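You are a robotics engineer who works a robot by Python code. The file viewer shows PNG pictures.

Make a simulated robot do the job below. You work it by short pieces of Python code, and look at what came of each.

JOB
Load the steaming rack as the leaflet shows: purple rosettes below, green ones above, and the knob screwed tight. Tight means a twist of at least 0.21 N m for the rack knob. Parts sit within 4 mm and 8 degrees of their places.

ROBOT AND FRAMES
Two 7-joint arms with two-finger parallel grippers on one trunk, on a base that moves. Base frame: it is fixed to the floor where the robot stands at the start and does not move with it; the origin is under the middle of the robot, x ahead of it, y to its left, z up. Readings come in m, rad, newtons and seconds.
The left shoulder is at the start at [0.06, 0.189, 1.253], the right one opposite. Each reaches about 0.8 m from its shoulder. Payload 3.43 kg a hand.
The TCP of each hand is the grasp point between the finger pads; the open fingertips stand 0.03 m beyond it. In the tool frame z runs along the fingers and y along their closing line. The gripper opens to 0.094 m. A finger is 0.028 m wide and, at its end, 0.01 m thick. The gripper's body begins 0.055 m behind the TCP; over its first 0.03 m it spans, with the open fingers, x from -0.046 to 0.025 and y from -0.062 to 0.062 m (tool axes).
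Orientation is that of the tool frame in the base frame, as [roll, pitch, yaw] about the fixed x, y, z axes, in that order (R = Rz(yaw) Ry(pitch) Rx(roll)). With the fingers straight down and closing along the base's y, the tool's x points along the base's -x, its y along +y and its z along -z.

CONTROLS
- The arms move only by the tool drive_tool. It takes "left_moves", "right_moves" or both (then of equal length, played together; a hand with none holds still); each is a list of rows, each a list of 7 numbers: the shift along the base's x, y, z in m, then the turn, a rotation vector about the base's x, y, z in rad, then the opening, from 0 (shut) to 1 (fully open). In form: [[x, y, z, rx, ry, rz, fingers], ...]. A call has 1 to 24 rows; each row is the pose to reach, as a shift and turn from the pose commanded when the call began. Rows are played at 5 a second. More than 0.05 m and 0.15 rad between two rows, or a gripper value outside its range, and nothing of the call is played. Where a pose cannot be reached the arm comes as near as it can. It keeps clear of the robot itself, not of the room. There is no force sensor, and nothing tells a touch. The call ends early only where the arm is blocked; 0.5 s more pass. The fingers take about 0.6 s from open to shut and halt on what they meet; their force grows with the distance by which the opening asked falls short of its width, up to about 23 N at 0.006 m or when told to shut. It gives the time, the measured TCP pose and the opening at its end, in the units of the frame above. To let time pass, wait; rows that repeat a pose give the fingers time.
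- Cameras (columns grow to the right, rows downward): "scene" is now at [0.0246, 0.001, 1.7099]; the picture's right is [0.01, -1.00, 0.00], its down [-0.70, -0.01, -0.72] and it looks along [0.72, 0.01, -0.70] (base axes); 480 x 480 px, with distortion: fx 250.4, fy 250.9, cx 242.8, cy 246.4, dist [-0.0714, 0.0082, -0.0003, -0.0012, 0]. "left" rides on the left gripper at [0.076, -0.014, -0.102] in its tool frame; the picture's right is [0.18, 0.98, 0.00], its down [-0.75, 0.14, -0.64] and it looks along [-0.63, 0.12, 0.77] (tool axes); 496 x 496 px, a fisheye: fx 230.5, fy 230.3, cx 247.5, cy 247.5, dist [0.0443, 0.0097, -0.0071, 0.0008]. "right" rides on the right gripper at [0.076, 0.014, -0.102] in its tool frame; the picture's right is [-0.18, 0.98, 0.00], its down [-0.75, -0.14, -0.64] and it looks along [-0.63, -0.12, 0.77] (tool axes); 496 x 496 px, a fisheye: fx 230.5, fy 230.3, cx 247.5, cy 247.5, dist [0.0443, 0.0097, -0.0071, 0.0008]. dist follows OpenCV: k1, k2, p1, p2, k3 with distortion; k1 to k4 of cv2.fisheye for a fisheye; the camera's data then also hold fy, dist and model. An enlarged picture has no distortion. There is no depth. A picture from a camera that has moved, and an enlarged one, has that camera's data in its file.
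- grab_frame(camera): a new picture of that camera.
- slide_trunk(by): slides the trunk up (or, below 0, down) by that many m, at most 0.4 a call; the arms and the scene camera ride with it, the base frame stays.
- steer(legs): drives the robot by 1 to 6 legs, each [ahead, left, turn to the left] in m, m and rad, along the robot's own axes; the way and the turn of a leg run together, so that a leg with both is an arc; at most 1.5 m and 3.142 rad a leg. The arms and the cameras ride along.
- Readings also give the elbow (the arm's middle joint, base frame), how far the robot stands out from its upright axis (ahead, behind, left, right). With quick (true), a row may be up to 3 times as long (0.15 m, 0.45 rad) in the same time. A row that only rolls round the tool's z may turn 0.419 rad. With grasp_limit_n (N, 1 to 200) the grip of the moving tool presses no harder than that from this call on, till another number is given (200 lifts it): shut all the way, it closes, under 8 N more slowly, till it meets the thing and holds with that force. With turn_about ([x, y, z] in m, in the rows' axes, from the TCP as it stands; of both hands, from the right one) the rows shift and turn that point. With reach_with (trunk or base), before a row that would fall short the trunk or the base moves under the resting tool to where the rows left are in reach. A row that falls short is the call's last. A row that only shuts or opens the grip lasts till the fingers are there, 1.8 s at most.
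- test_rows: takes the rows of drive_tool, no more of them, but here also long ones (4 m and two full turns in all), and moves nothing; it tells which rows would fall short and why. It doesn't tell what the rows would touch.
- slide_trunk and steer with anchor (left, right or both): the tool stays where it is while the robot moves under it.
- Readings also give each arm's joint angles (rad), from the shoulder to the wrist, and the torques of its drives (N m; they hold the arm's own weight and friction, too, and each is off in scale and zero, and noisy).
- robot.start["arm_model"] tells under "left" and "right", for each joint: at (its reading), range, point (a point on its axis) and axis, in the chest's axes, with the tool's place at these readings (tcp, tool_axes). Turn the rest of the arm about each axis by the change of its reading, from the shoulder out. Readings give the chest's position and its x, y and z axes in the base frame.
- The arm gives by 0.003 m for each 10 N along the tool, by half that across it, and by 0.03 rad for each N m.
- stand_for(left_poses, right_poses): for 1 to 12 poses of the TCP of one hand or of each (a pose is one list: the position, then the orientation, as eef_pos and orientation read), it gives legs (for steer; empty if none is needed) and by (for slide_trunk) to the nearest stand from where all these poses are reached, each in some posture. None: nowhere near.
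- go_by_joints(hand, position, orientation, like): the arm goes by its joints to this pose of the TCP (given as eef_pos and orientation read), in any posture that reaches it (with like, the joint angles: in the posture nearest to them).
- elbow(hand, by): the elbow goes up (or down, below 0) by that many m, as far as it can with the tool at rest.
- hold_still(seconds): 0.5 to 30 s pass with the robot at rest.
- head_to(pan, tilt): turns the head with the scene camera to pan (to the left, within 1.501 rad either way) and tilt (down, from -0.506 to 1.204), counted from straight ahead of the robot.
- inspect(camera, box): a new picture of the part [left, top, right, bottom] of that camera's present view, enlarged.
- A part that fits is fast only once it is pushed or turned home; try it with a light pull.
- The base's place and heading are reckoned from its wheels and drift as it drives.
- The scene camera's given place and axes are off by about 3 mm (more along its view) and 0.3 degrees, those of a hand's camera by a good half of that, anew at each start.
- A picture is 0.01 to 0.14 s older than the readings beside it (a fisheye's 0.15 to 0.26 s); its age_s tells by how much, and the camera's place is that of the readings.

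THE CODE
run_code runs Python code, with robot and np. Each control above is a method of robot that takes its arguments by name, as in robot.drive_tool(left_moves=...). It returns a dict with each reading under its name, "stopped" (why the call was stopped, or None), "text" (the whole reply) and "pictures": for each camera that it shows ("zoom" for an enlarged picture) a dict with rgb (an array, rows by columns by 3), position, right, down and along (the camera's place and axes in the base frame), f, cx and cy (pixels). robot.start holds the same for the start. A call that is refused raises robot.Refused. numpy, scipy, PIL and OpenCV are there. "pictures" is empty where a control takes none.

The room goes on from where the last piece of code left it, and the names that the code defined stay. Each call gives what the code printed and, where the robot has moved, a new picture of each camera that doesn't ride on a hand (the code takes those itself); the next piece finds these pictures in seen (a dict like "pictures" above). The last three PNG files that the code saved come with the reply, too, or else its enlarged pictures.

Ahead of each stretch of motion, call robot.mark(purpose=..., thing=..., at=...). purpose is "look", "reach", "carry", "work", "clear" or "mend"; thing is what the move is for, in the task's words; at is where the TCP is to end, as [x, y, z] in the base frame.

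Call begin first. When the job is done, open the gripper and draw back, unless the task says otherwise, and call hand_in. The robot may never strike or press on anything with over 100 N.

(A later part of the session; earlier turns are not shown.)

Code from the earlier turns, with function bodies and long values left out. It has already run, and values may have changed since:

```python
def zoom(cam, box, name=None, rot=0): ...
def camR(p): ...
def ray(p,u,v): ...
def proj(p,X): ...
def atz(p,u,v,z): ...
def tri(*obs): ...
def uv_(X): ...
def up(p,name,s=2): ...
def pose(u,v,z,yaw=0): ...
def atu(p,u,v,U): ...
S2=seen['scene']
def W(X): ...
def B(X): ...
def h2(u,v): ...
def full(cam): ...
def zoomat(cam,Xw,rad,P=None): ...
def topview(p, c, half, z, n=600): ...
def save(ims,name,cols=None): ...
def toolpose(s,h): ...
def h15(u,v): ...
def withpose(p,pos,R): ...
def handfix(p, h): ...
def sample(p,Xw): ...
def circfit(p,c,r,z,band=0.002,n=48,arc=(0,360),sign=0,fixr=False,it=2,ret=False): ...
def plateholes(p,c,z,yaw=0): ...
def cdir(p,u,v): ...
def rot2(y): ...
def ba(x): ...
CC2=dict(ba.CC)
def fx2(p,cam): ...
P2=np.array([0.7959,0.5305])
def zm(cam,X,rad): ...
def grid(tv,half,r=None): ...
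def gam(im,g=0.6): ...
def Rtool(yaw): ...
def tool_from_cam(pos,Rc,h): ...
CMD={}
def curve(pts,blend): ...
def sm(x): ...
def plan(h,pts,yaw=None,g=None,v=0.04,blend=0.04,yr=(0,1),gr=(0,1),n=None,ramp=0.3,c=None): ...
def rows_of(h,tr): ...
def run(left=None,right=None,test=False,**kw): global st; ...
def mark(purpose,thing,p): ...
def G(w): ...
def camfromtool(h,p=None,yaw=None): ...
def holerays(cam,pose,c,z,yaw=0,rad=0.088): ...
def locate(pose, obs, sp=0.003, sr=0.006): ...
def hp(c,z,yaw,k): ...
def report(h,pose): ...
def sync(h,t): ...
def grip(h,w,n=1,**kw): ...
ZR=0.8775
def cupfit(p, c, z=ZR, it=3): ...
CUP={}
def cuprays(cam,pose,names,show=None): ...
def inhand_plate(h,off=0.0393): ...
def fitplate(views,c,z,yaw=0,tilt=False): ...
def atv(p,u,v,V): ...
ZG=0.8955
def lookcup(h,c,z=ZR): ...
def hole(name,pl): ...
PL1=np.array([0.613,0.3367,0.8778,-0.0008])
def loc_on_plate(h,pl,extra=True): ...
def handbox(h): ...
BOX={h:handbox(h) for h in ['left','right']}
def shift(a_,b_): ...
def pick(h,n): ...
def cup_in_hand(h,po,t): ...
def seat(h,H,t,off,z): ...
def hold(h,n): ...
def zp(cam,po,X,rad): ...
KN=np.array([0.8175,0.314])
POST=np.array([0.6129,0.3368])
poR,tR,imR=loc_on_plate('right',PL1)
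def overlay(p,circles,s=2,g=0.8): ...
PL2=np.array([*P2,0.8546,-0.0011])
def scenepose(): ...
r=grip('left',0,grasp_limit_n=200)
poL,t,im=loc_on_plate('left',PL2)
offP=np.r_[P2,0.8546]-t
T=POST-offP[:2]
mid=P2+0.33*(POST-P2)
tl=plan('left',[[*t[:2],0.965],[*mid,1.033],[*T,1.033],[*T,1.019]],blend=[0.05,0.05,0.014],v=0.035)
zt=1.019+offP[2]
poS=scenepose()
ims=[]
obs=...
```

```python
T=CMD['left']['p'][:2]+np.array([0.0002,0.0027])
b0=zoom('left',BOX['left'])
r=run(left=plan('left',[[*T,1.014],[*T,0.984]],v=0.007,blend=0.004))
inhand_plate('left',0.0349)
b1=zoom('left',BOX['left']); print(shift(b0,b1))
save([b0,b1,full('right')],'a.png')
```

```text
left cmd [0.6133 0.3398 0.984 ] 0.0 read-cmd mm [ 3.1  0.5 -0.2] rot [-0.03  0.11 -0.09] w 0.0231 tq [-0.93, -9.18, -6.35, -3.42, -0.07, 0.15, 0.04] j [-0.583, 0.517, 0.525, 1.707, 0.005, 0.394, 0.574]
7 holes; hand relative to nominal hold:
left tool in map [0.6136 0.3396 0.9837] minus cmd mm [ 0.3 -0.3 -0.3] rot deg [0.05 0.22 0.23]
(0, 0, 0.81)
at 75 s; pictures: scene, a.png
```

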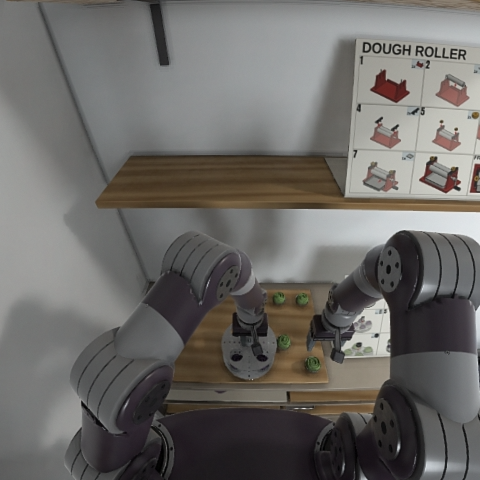

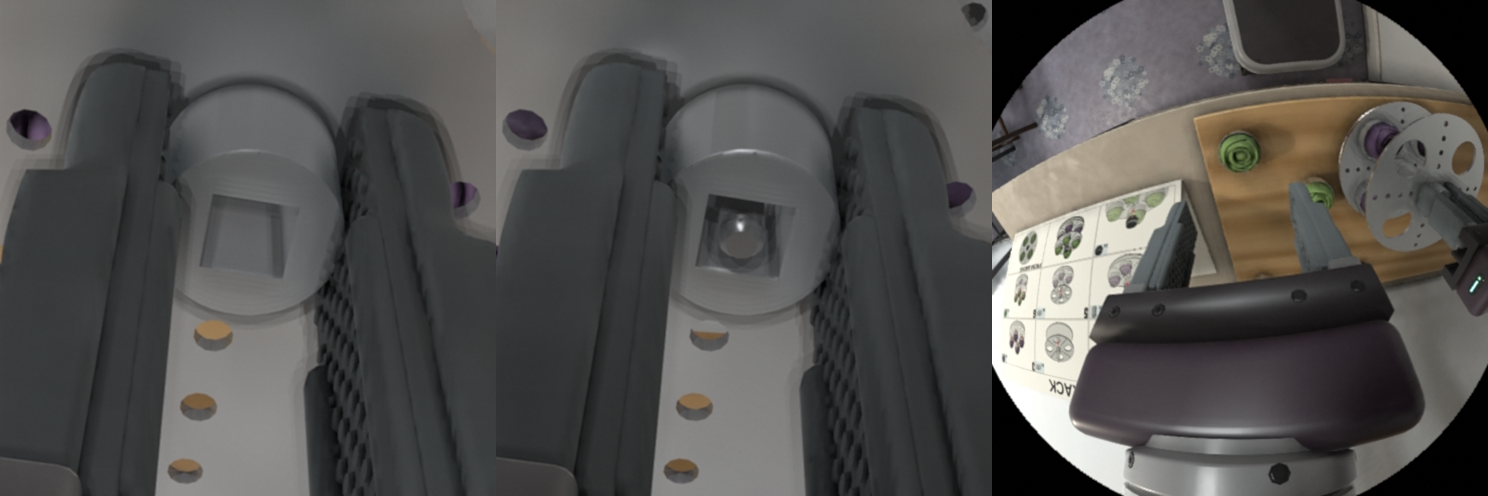

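```python
run(left=plan('left',[[*T,0.9735]],v=0.006))
b2=zoom('left',BOX['left']); print(shift(b1,b2))
mark('clear','upper rack plate',[0.60,0.56,1.03])
grip('left',0.04); b3=zoom('left',BOX['left'])
sync('right',report('right',poR))
tl=plan('left',[[*T,1.035],[0.60,0.56,1.03]],blend=0.03,g=G(0.05),gr=(0.4,1))
trr=plan('right',[[*CUP['gC'],0.945]],v=0.025)
run(left=tl,right=hold('right',len(tl)-len(trr))+trr)
poL=camfromtool('left'); poS=scenepose()
PL2=np.array([*POST,0.938,0])
ims=[b2,b3]
obs=[(hp(PL1,PL1[2],PL1[3],k),d) for k,d in holerays('left',poL,PL1[:2],PL1[2])]; print(len(obs))
x=fitplate([('scene',poS),('left',poL)],POST,0.938,tilt=True)
for v_ in [('scene',poS),('left',poL)]: fitplate([v_],POST,0.938)
q=zp('left',poL,[*POST,0.95],0.035)
save(ims+[overlay(q,[(POST,0.012,0.956),(POST,0.003,0.971)],1),full('left'),full('right'),zoom('scene',[212,305,287,380])],'a.png',3)
```

```text
left cmd [0.6133 0.3398 0.9735] 0.0 read-cmd mm [2.3 0.8 0.1] rot [-0.03  0.11 -0.09] w 0.0231 tq [-0.71, -8.7, -5.86, -2.93, 0.02, 0.04, 0.04] j [-0.583, 0.541, 0.534, 1.695, 0.005, 0.374, 0.574]
(0, 0, 0.71)
left cmd [0.6133 0.3398 0.9735] 0.0 read-cmd mm [2.2 0.6 0. ] rot [-0.03  0.23 -0.15] w 0.04 tq [-1.49, -9.65, -6.73, -4.13, 0.04, 0.14, 0.08] j [-0.581, 0.543, 0.534, 1.693, 0.005, 0.374, 0.574]
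right tool in map [0.5728 0.1338 1.0379] minus cmd mm [-2.4 -0.1 -2.1] rot deg [-0.08  0.23 -0.64]
left cmd [0.6  0.56 1.03] 0.0 read-cmd mm [3.1 1.4 0.5] rot [-0.09  0.11  0.25] w 0.0501 tq [-1.75, -6.59, -6.13, -3.69, 0.04, 0.08, 0.06] j [0.059, 0.215, 0.579, 2.005, 0.003, 0.342, -0.059]
right cmd [0.5752 0.1339 0.945 ] 0.0 read-cmd mm [4.3 2.8 0.3] rot [ 0.03  0.34 -0.03] w 0.0656 tq [-0.49, -8.71, -6.98, -1.75, -0.11, -0.03, 0.06] j [0.108, 0.295, 0.902, 1.822, -0.009, 0.126, -0.098]
3
scene 15; left 14; plate [0.6134 0.3373 0.9353] yaw,tilt deg [-0.2087 -0.1272  0.5547] rms 0.8867172341769355
scene 15; plate [0.6129 0.3377 0.9408] yaw,tilt deg [0.043  0.     0.0001] rms 0.09490021067263366
left 14; plate [0.6121 0.3386 0.9358] yaw,tilt deg [-0.295   0.0007  0.0002] rms 0.1568717053834909
at 79 s; pictures: scene, a.png
```

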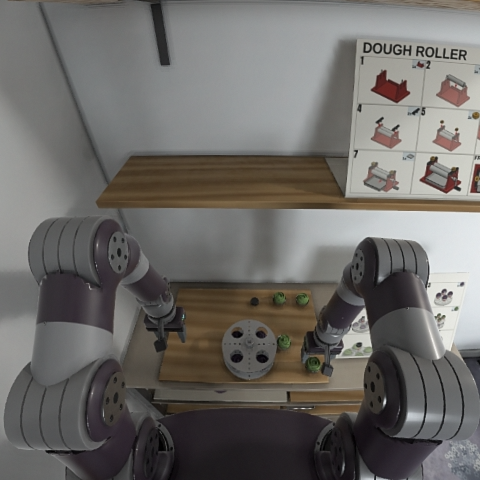

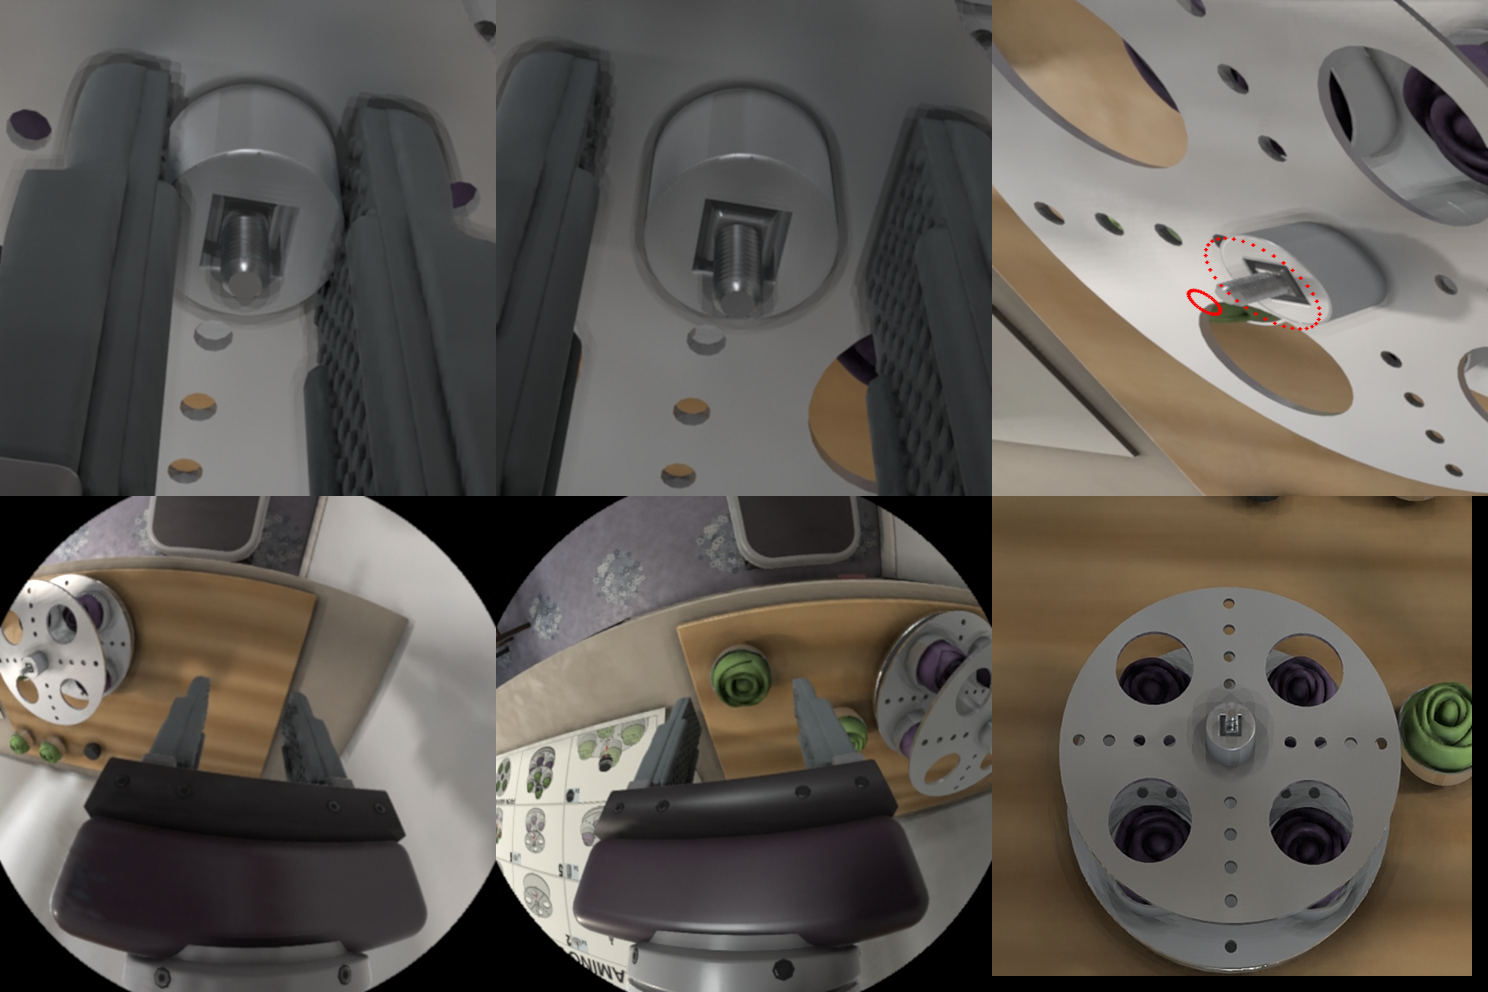

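```python
PL2=np.array([*POST,0.939,0])
poL,tL,imL=loc_on_plate('left',PL2)
poR,tR,imR=loc_on_plate('right',PL2)
obs=[(hp(PL2,PL2[2],0,k),d) for k,d in holerays('scene',poS,POST,0.939)]; poS=locate(scenepose(),obs,0.002,0.002)
ims=[]
for cam,po in [('left',poL),('right',poR),('scene',poS)]:
    q=zp(cam,po,[*POST,0.89],0.10)
    ims.append(grid(topview(q,POST,0.1,0.8778,496),0.1,[0.0844,0.075,0.06]))
for cam,po in [('left',poL),('right',poR),('scene',poS)]:
    q=zp(cam,po,[*POST,0.955],0.025)
    ims.append(overlay(q,[(POST,0.012,0.9572),(POST,0.002,0.970)],1))
save(ims,'a.png',3)
```

```text
14 holes rms 0.051
left tool in map [0.5999 0.5586 1.0307] minus cmd mm [-0.1 -1.4  0.7] rot deg [-0.52 -0.06  0.25]
10 holes rms 0.06
right tool in map [0.5788 0.1338 0.9445] minus cmd mm [ 3.6 -0.1 -0.5] rot deg [-0.05  0.28 -0.14]
at 79 s; pictures: a.png
```

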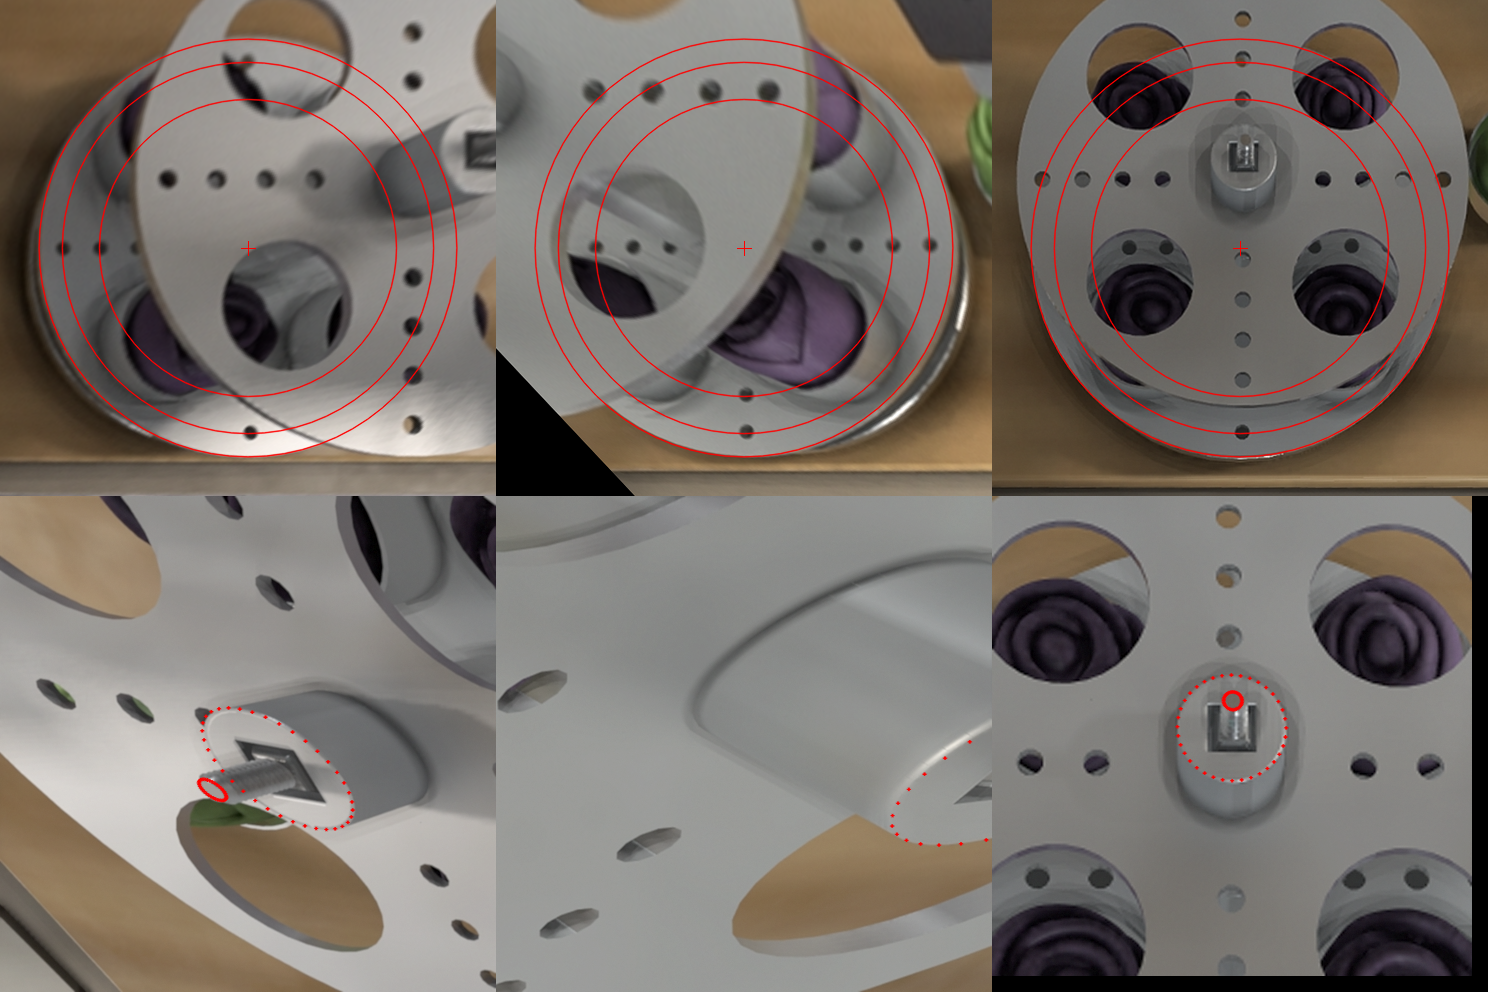

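```python
sync('left',tL)
mark('reach','green rosette',[*CUP['gC'],ZG])
pick('right','gC')
H=hole('FL',PL2)
mark('carry','green rosette',[*H,0.974])
trr=plan('right',[[*CUP['gC'],1.035],[*H,1.035],[*H,1.0]],yaw=np.radians(-45),yr=(0.25,0.85),blend=[0.075,0.025],v=0.045)
P=np.array([x[0] for x in trr]); print(np.c_[P,np.hypot(*(P[:,:2]-POST).T)])
run(right=trr,test=True)
run(right=trr)
po,t,im=loc_on_plate('right',PL2)
off,im2,p=cup_in_hand('right',po,t)
save([im,im2,grid(topview(p,H,0.035,PL2[2],496),0.035,0.02)],'a.png')
```

```text
cup offset mm [-3.35 -1.4 ] 6.7
right cmd [0.5752 0.1339 0.8955] 0.0 read-cmd mm [ 1.8  1.7 -2.5] rot [0.03 0.34 0.02] w 0.0656 tq [-0.22, -8.65, -6.53, -1.52, -0.04, -0.01, -0.01] j [0.11, 0.393, 1.03, 1.674, -0.023, 0.051, -0.087]
right cmd [0.5752 0.1339 0.8955] 0.0 read-cmd mm [ 1.8  1.5 -2.5] rot [ 0.03  0.23 -0.03] w 0.0483 tq [0.05, -7.98, -6.36, -1.48, -0.14, 0.13, 0.04] j [0.112, 0.393, 1.028, 1.674, -0.017, 0.049, -0.093]
[[0.5752 0.1339 0.9037 0.2064]
 [0.5752 0.1339 0.9218 0.2064]
 [0.5752 0.1339 0.9499 0.2064]
 [0.5752 0.1369 0.987  0.2034]
 [0.5751 0.1567 1.0198 0.1841]
 [0.575  0.1925 1.0339 0.1492]
 [0.5748 0.2314 1.035  0.112 ]
 [0.5747 0.2704 1.035  0.0766]
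 [0.5746 0.3094 1.035  0.0471]
 [0.5745 0.3467 1.035  0.0397]
 [0.5744 0.3716 1.0255 0.0519]
 [0.5744 0.3753 1.0081 0.0545]
 [0.5744 0.3753 1.     0.0545]]
13 rows; every row is in reach
right cmd [0.5744 0.3753 1.    ] -45.0 read-cmd mm [ 1.6  2.5 -1.1] rot [0.14 0.11 0.16] w 0.0483 tq [0.34, -9.75, -8.13, -3.35, -0.09, -0.05, -0.04] j [-0.665, 0.272, 0.764, 1.679, 0.01, 0.426, 1.438]
3 holes rms 0.059
right tool in map [0.5742 0.3754 0.9984] minus cmd mm [-0.1  0.1 -1.6] rot deg [ 0.02  0.05 -0.01]
cup minus tool mm [ 0.4929 -1.4293] inl 0.6666666666666666
at 86 s; pictures: scene, a.png
```

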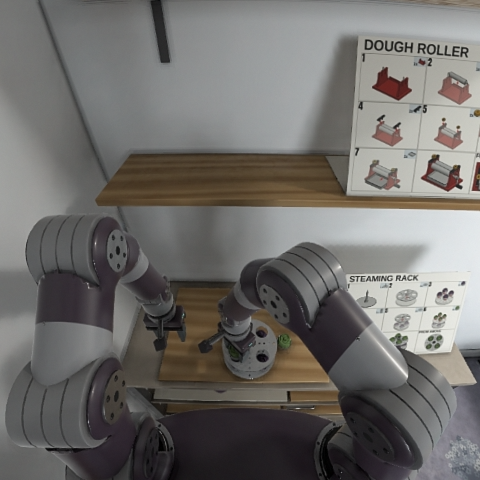

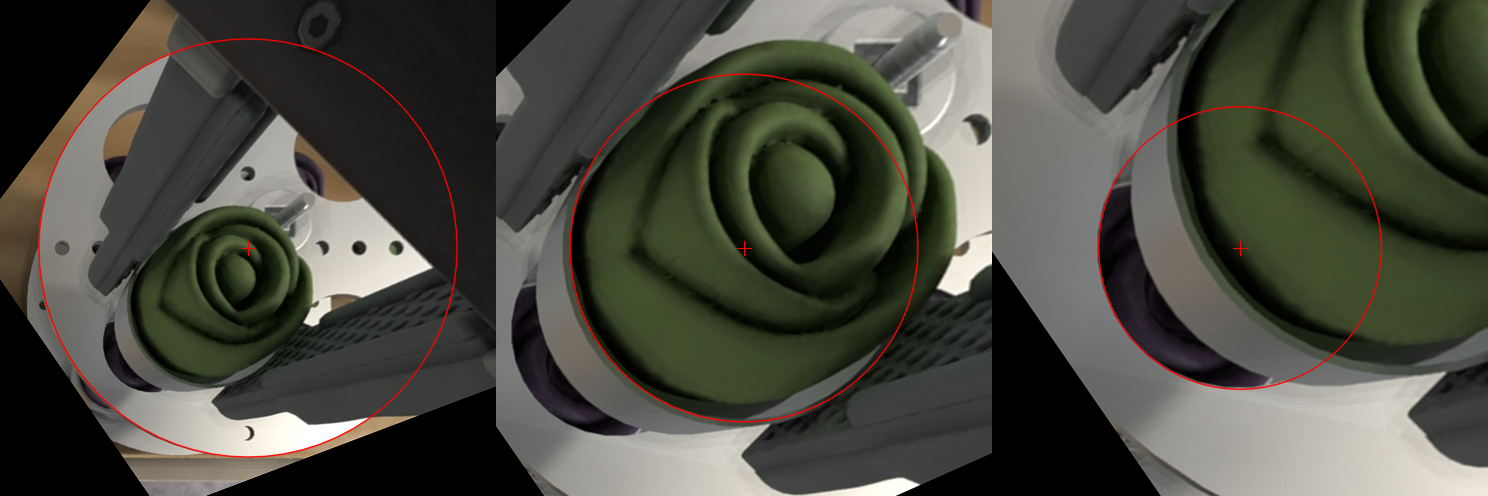

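```python
T,b0,b1,s=seat('right',H,t,np.array([0,-0.0008]),0.9730)
assert max(abs(s[0]),abs(s[1]))<12
mark('clear','green rosette',[*T,1.03])
grip('right',0.062); b2=zoom('right',BOX['right']); print(shift(b1,b2))
mark('reach','green rosette',[*CUP['gB'],ZG])
trr=plan('right',[[*T,1.035],[*CUP['gB'],1.035],[*CUP['gB'],0.975]],blend=[0.03,0.04],yaw=np.radians(-62),yr=(0.25,0.8),g=G(0.064),gr=(0.3,0.8))
run(right=trr,test=True)
run(right=trr)
p=lookcup('right',CUP['gB']); c,sc=cupfit(p,CUP['gB']); print((c-CUP['gB'])*1000,sc)
po,t,im=loc_on_plate('right',PL2)
save([b1,b2,grid(topview(p,c,0.04,ZR,496),0.04,0.025),im,full('right'),full('left')],'a.png',3)
```

```text
right cmd [0.5744 0.3759 0.973 ] -45.0 read-cmd mm [2.2 0.8 0.7] rot [0.14 0.11 0.16] w 0.0483 tq [-0.25, -10.14, -8.15, -2.96, -0.04, -0.04, -0.02] j [-0.663, 0.333, 0.792, 1.646, 0.01, 0.368, 1.436]
shift in hand (0, 0, 1.0)
right cmd [0.5744 0.3759 0.973 ] -45.0 read-cmd mm [1.1 2.2 1.9] rot [0.14 0.11 0.16] w 0.0621 tq [-0.27, -9.82, -8.13, -3.18, -0.04, 0.06, 0.02] j [-0.665, 0.335, 0.791, 1.646, 0.01, 0.37, 1.438]
(-5, -6, 0.99)
9 rows; every row is in reach
right cmd [0.65  0.222 0.975] -62.0 read-cmd mm [0.8 1.2 1.5] rot [ 0.01  0.11 -0.09] w 0.0641 tq [-0.19, -10.06, -8.04, -2.9, -0.06, -0.01, 0.07] j [-0.166, 0.354, 0.768, 1.63, -0.002, 0.391, 1.255]
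[-0.05 -1.  ] 5.9362097
8 holes rms 0.065
right tool in map [0.65   0.2211 0.9753] minus cmd mm [ 0.  -0.9  0.3] rot deg [ 0.01  0.07 -0.2 ]
at 90 s; pictures: scene, a.png
```

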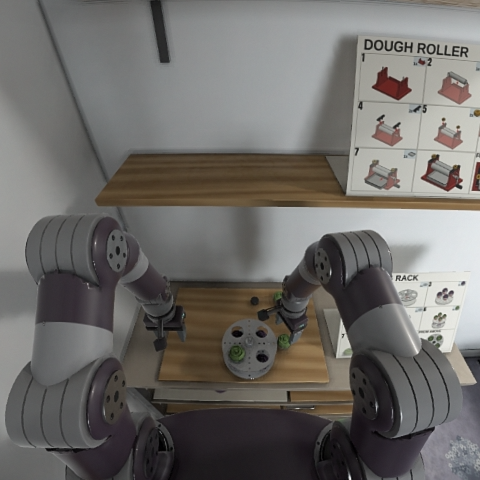

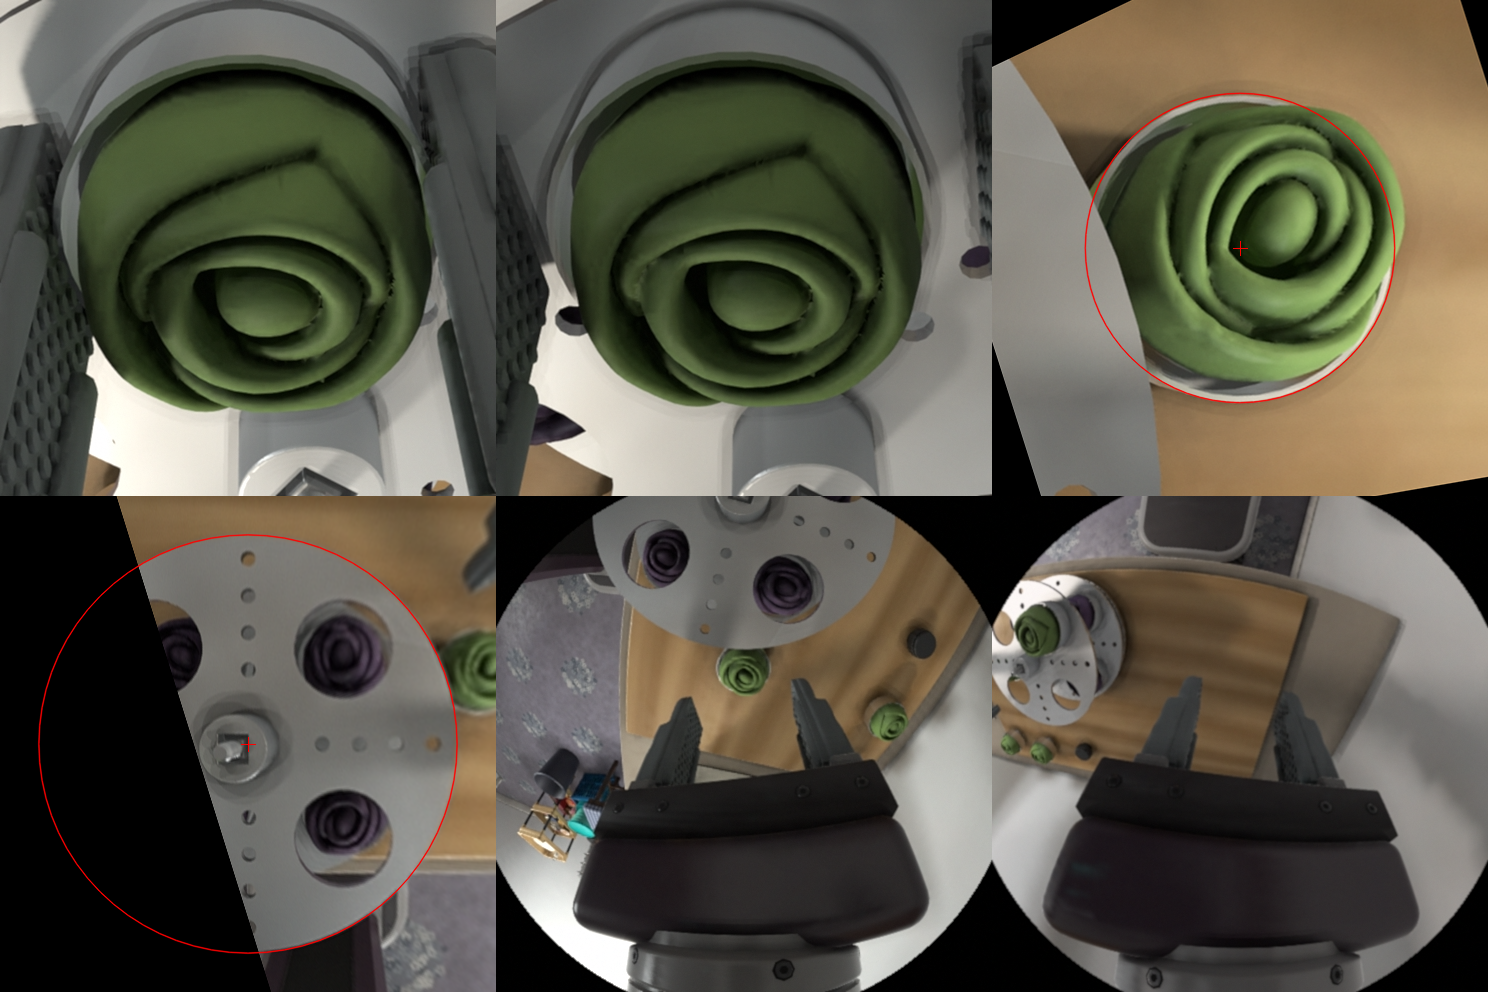

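```python
pick('right','gB')
H=hole('BR',PL2)
mark('carry','green rosette',[*H,0.974])
trr=plan('right',[[*CUP['gB'],1.015],[*H,1.015],[*H,0.998]],yaw=np.radians(-45),yr=(0.45,0.9),blend=[0.025,0.015],v=0.03)
run(right=trr)
po,t,im=loc_on_plate('right',PL2)
def cup_in_hand(h,po,t):
    p=withpose(zoomat(h,t+[0,0,-0.018],0.04,withpose(full(h),*po)),*po)
    ang=np.degrees(CMD[h]['yaw'])+180
    r_=circfit(p,t[:2],0.0237,t[2]-0.018,band=0.003,arc=(ang-70,ang+70),fixr=True,it=3,sign=1)
    print('cup minus tool mm',(r_[0]-t[:2])*1000,'inl',r_[2])
    return r_[0]-t[:2],grid(topview(p,r_[0],0.035,t[2]-0.018,496),0.035,0.0246),p
off,im2,p=cup_in_hand('right',po,t)
save([im,im2,grid(topview(p,H,0.035,PL2[2],496),0.035,0.02)],'a.png')
```

```text
cup offset mm [-0.05 -1.  ] 5.9
right cmd [0.65   0.222  0.8955] -62.0 read-cmd mm [ 1.7  0.8 -0.3] rot [ 0.01  0.11 -0.09] w 0.0641 tq [0.29, -10.75, -7.57, -2.67, 0.03, -0.1, -0.05] j [-0.161, 0.581, 0.827, 1.491, -0.003, 0.244, 1.251]
right cmd [0.65   0.222  0.8955] -62.0 read-cmd mm [1.5 1.2 0.2] rot [-0.07  0.   -0.09] w 0.049 tq [-0.21, -10.29, -8.07, -3.05, 0.05, 0.11, 0.0] j [-0.164, 0.579, 0.829, 1.492, -0.009, 0.243, 1.258]
right cmd [0.6514 0.2983 0.998 ] -45.0 read-cmd mm [2.  0.4 1.4] rot [0.18 0.23 0.05] w 0.049 tq [-0.19, -10.44, -8.94, -4.15, -0.02, 0.05, -0.01] j [-0.365, 0.361, 0.702, 1.59, 0.007, 0.49, 1.145]
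11 holes rms 0.236
right tool in map [0.6515 0.2961 0.9988] minus cmd mm [ 0.  -2.1  0.8] rot deg [-0.03  0.34  0.01]
cup minus tool mm [-0.943   0.6388] inl 0.7916666666666666
at 95 s; pictures: scene, a.png
```

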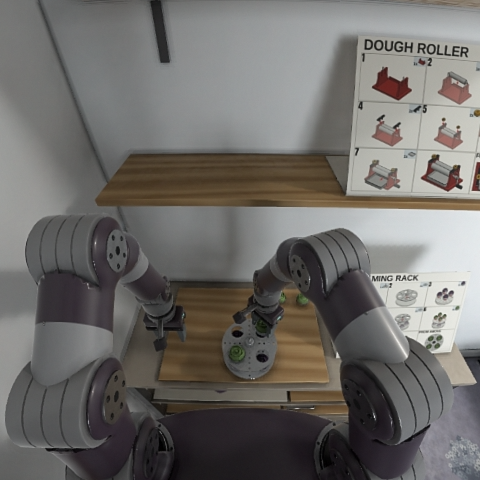

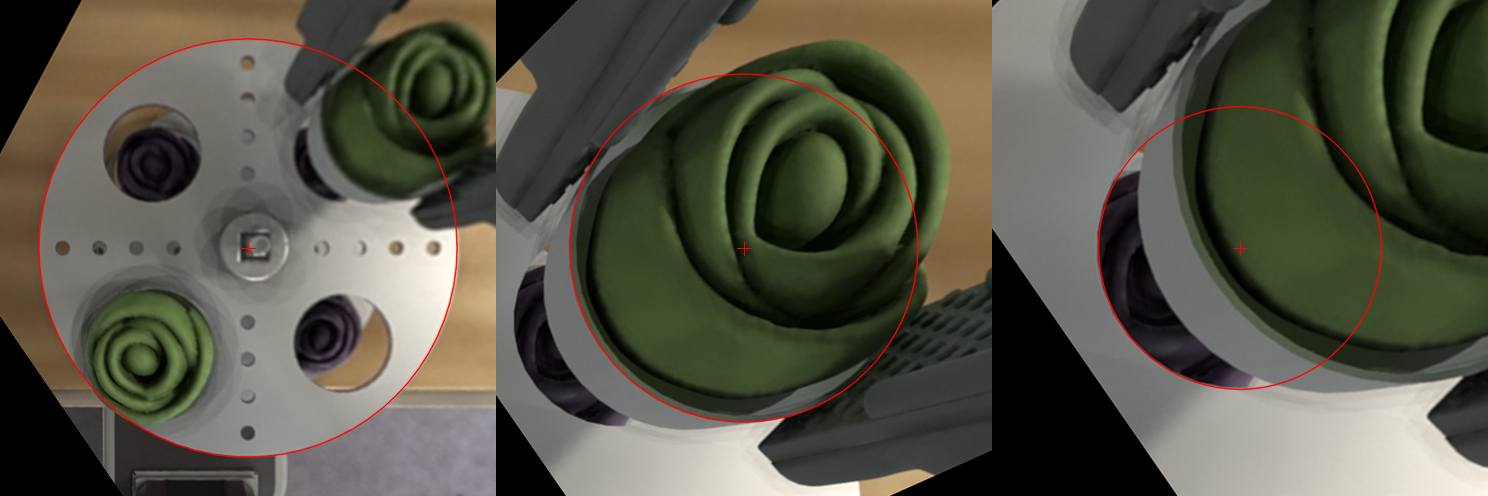

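```python
T,b0,b1,s=seat('right',H,t,np.array([-0.0003,0]),0.9735)
assert max(abs(s[0]),abs(s[1]))<12
mark('clear','green rosette',[*T,1.02])
grip('right',0.062); b2=zoom('right',BOX['right']); print(shift(b1,b2))
mark('reach','green rosette',[*CUP['gD'],ZG])
D=CUP['gD']; mid=T+0.35*(D-T)
trr=plan('right',[[*T,1.03],[*mid,1.025],[*D,0.985],[*D,0.945]],blend=[0.025,0.04,0.035],yaw=0,yr=(0.25,0.8),g=G(0.066),gr=(0.3,0.8))
run(right=trr,test=True)
run(right=trr)
p=lookcup('right',D); c,sc=cupfit(p,D); print((c-D)*1000,sc)
save([b2,grid(topview(p,c,0.04,ZR,496),0.04,0.025),full('right')],'a.png',3)
```

```text
right cmd [0.6516 0.2983 0.9735] -45.0 read-cmd mm [1.6 2.1 0.4] rot [0.26 0.31 0.05] w 0.049 tq [0.24, -10.04, -7.74, -3.27, 0.05, -0.04, -0.01] j [-0.37, 0.426, 0.723, 1.557, 0.009, 0.438, 1.148]
shift in hand (1, 2, 0.98)
right cmd [0.6516 0.2983 0.9735] -45.0 read-cmd mm [ 1.4  2.5 -0.2] rot [0.26 0.31 0.05] w 0.062 tq [0.18, -10.94, -8.4, -3.32, -0.01, -0.02, -0.01] j [-0.368, 0.428, 0.724, 1.555, 0.01, 0.436, 1.147]
(-3, 5, 0.9)
14 rows; every row is in reach
right cmd [0.821  0.1303 0.945 ] 0.0 read-cmd mm [0.9 2.9 1.4] rot [ 0.03 -0.06  0.2 ] w 0.0657 tq [-0.33, -15.11, -9.93, -4.57, -0.09, 0.07, 0.04] j [0.066, 0.983, 0.405, 0.953, 0.003, 0.799, -0.068]
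[1.8  0.15] 7.1333895
at 101 s; pictures: scene, a.png
```

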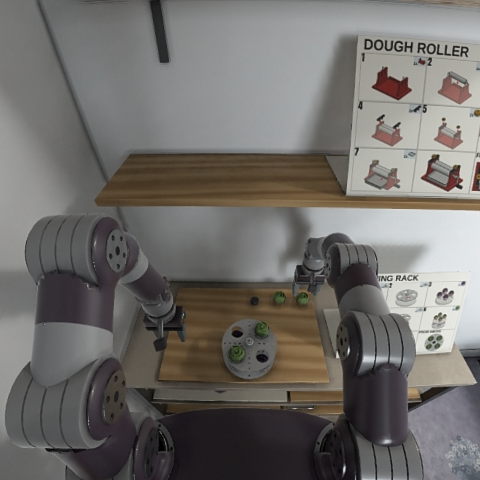

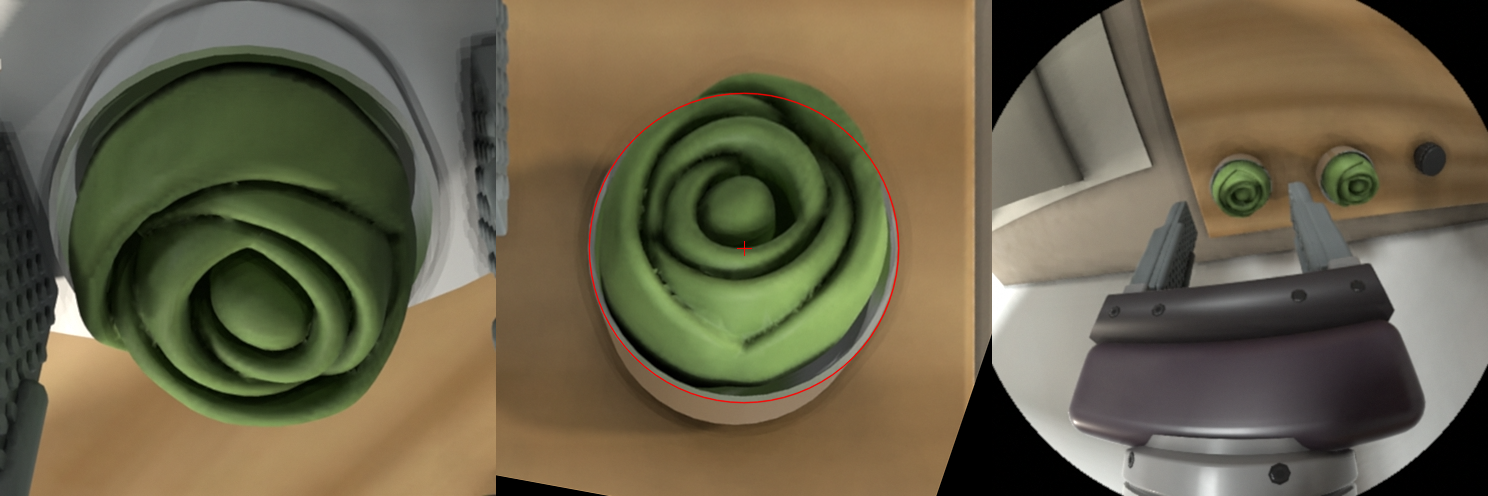

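```python
pick('right','gD')
H=hole('BL',PL2); mid=D+0.38*(H-D)
mark('carry','green rosette',[*H,0.974])
trr=plan('right',[[*D,0.975],[*mid,1.036],[*H,1.036],[*H,1.0]],yaw=np.radians(45),yr=(0.3,0.88),blend=[0.035,0.05,0.025],v=0.045)
run(right=trr,test=True)
run(right=trr)
po,t,im=loc_on_plate('right',PL2)
off,im2,p=cup_in_hand('right',po,t)
save([im,im2,grid(topview(p,H,0.035,PL2[2],496),0.035,0.02)],'a.png')
```

```text
cup offset mm [1.85 0.2 ] 7.1
right cmd [0.821  0.1303 0.8955] 0.0 read-cmd mm [ 1.5  2.1 -0.3] rot [ 0.03 -0.06  0.2 ] w 0.0657 tq [-0.12, -15.85, -9.49, -4.28, -0.03, -0.02, -0.02] j [0.066, 1.127, 0.391, 0.864, 0.003, 0.756, -0.07]
right cmd [0.821  0.1303 0.8955] 0.0 read-cmd mm [2.4 2.7 0.3] rot [0.21 0.29 0.14] w 0.0489 tq [0.23, -15.3, -9.78, -4.98, -0.06, 0.03, 0.01] j [0.066, 1.131, 0.387, 0.86, 0.003, 0.766, -0.07]
13 rows; every row is in reach
right cmd [0.6514 0.3753 1.    ] 45.0 read-cmd mm [3.5 4.2 2. ] rot [-0.11 -0.1  -0.28] w 0.0485 tq [-0.46, -11.97, -8.66, -3.94, -0.13, -0.05, 0.02] j [-0.548, 0.471, 0.63, 1.466, -0.003, 0.571, -0.23]
11 holes rms 0.102
right tool in map [0.6524 0.3754 1.0004] minus cmd mm [1.  0.1 0.4] rot deg [ 0.01 -0.05 -0.21]
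cup minus tool mm [-0.1856 -0.4394] inl 0.8541666666666666
at 108 s; pictures: scene, a.png
```

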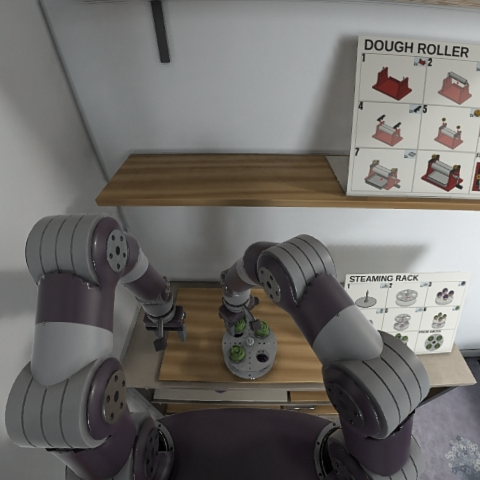

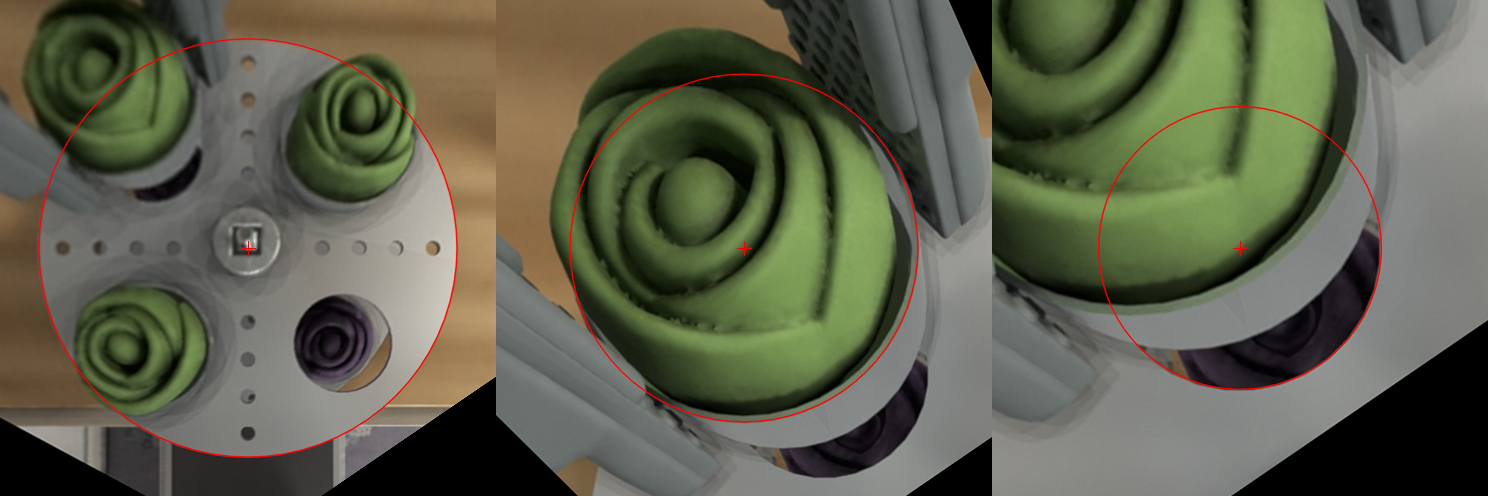

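```python
T,b0,b1,s=seat('right',H,t,np.array([0.0005,0.0002]),0.9737)
assert max(abs(s[0]),abs(s[1]))<12
mark('clear','green rosette',[*T,1.02])
grip('right',0.062); b2=zoom('right',BOX['right']); print(shift(b1,b2))
D=CUP['gA']; mid=T+0.45*(D-T)
mark('reach','green rosette',[*D,ZG])
trr=plan('right',[[*T,1.032],[*mid,1.028],[*D,0.985],[*D,0.945]],blend=[0.02,0.04,0.035],g=G(0.066),gr=(0.3,0.8))
run(right=trr,test=True)
run(right=trr)
p=lookcup('right',D); c,sc=cupfit(p,D); print((c-D)*1000,sc)
save([b2,grid(topview(p,c,0.04,ZR,496),0.04,0.025),full('right')],'a.png',3)
```

```text
right cmd [0.6511 0.3752 0.9737] 45.0 read-cmd mm [1.9 2.8 0.2] rot [-0.11 -0.1  -0.28] w 0.0487 tq [0.08, -12.08, -8.41, -3.61, 0.01, -0.03, -0.02] j [-0.55, 0.529, 0.653, 1.44, -0.005, 0.518, -0.229]
shift in hand (0, 0, 1.0)
right cmd [0.6511 0.3752 0.9737] 45.0 read-cmd mm [1.9 2.5 0.4] rot [-0.11 -0.1  -0.28] w 0.0614 tq [-0.05, -11.42, -8.93, -3.93, -0.09, 0.04, -0.01] j [-0.55, 0.529, 0.653, 1.442, -0.005, 0.518, -0.229]
(1, 2, 0.99)
11 rows; every row is in reach
right cmd [0.826  0.2195 0.945 ] 45.0 read-cmd mm [2.  2.  0.7] rot [0.1  0.35 0.07] w 0.0659 tq [-0.07, -15.67, -9.68, -4.88, -0.13, -0.04, 0.03] j [-0.105, 1.037, 0.365, 0.902, 0.002, 0.843, -0.679]
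[-1.05  0.2 ] 6.308195
at 112 s; pictures: scene, a.png
```

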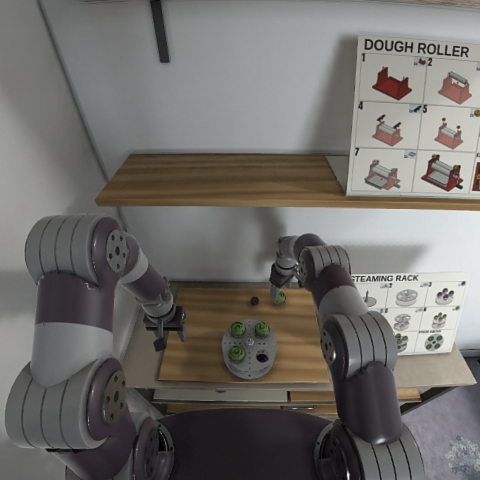

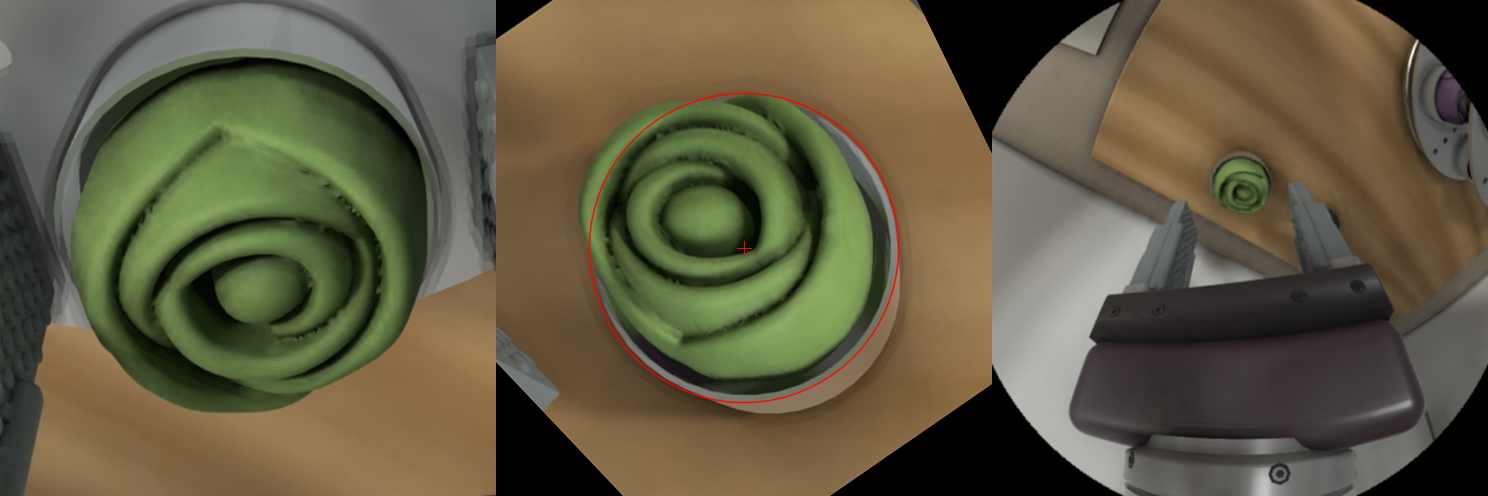

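```python
pick('right','gA')
H=hole('FR',PL2); mid=D+0.33*(H-D)
mark('carry','green rosette',[*H,0.974])
trr=plan('right',[[*D,0.975],[*mid,1.036],[*H,1.036],[*H,1.0]],blend=[0.035,0.04,0.02],v=0.045)
run(right=trr,test=True)
run(right=trr)
po,t,im=loc_on_plate('right',PL2)
off,im2,p=cup_in_hand('right',po,t)
save([im,im2,grid(topview(p,H,0.035,PL2[2],496),0.035,0.02)],'a.png')
```

```text
cup offset mm [-1.05  0.2 ] 6.3
right cmd [0.826  0.2195 0.8955] 45.0 read-cmd mm [ 1.6  2.  -0.5] rot [0.02 0.27 0.07] w 0.0659 tq [-0.07, -16.09, -9.52, -4.64, -0.08, -0.07, -0.01] j [-0.106, 1.168, 0.358, 0.827, 0.002, 0.794, -0.677]
right cmd [0.826  0.2195 0.8955] 45.0 read-cmd mm [ 2.2  1.6 -0.4] rot [ 0.11  0.1  -0.1 ] w 0.0485 tq [-0.37, -15.66, -9.3, -4.51, -0.02, 0.05, -0.02] j [-0.106, 1.162, 0.361, 0.833, 0.0, 0.785, -0.675]
12 rows; every row is in reach
right cmd [0.5744 0.2983 1.    ] 45.0 read-cmd mm [2.4 2.9 0.6] rot [ 0.11  0.1  -0.1 ] w 0.0485 tq [-0.28, -8.62, -7.63, -2.87, -0.09, -0.05, 0.03] j [-0.464, 0.175, 0.798, 1.834, 0.002, 0.337, -0.321]
2 holes rms 0.04
right tool in map [0.5747 0.2976 1.0004] minus cmd mm [ 0.3 -0.6  0.4] rot deg [-0.    0.07 -0.26]
cup minus tool mm [-0.1514 -0.4499] inl 0.8958333333333334
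at 117 s; pictures: scene, a.png
```

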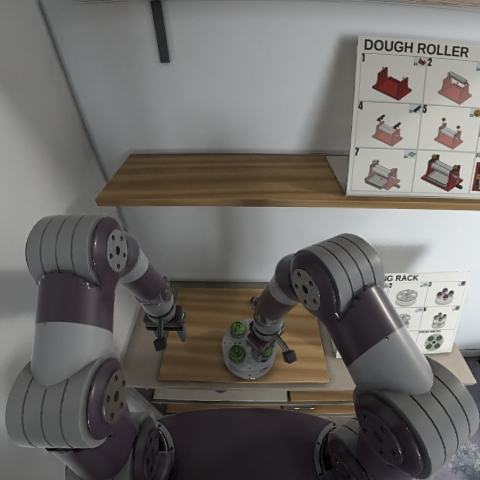

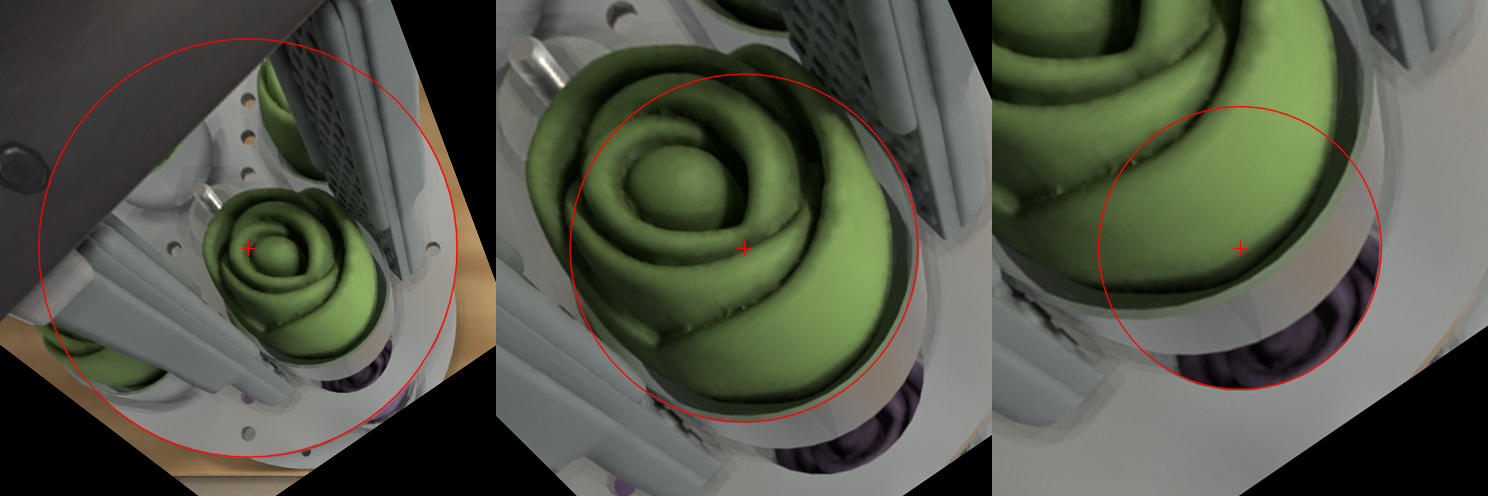

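```python
T,b0,b1,s=seat('right',H,t,np.array([0.0005,0.0002]),0.9737)
assert max(abs(s[0]),abs(s[1]))<12
mark('clear','green rosette',[*T,1.02])
grip('right',0.062); b2=zoom('right',BOX['right']); print(shift(b1,b2))
mid=T+0.62*(KN-T)
mark('reach','knob',[*KN,0.891])
trr=plan('right',[[*T,1.033],[*mid,1.03],[*KN,0.98],[*KN,0.925]],blend=[0.02,0.035,0.035],yaw=np.radians(90),yr=(0.2,0.85),g=G(0.05),gr=(0.3,0.8))
run(right=trr,test=True)
run(right=trr)
po=camfromtool('right'); p=zp('right',po,[*KN,0.866],0.026)
ck=circfit(p,KN,0.015,0.871,band=0.004,arc=(0,180),sign=1,it=3); print(ck,(ck[0]-KN)*1000)
save([b2,gam(grid(topview(p,KN,0.025,0.872,496),0.025,0.015)),gam(p['rgb']),full('right'),full('left'),zoom('scene',[212,305,287,380])],'a.png',3)
```

```text
right cmd [0.574  0.2981 0.9737] 45.0 read-cmd mm [1.3 3.2 0.1] rot [ 0.11  0.1  -0.1 ] w 0.0485 tq [-0.47, -8.09, -7.77, -3.1, -0.12, 0.07, 0.03] j [-0.468, 0.244, 0.834, 1.796, 0.002, 0.269, -0.318]
shift in hand (0, 0, 0.99)
right cmd [0.574  0.2981 0.9737] 45.0 read-cmd mm [1.2 3.  0. ] rot [ 0.02  0.19 -0.1 ] w 0.0626 tq [-0.48, -8.12, -7.77, -2.93, -0.07, 0.1, 0.07] j [-0.466, 0.244, 0.834, 1.796, 0.002, 0.271, -0.318]
(4, 6, 0.99)
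12 rows; every row is in reach
right cmd [0.8175 0.314  0.925 ] 90.0 read-cmd mm [ 0.6  3.2 -0.4] rot [0.11 0.21 0.28] w 0.0504 tq [-0.42, -16.28, -9.93, -4.86, -0.06, -0.08, 0.02] j [-0.286, 1.127, 0.333, 0.831, 0.002, 0.848, -1.29]
(array([0.8173, 0.315 ]), np.float64(0.015500795401130713), np.float64(0.8541666666666666)) [-0.2178  1.0478]
at 122 s; pictures: scene, a.png
```

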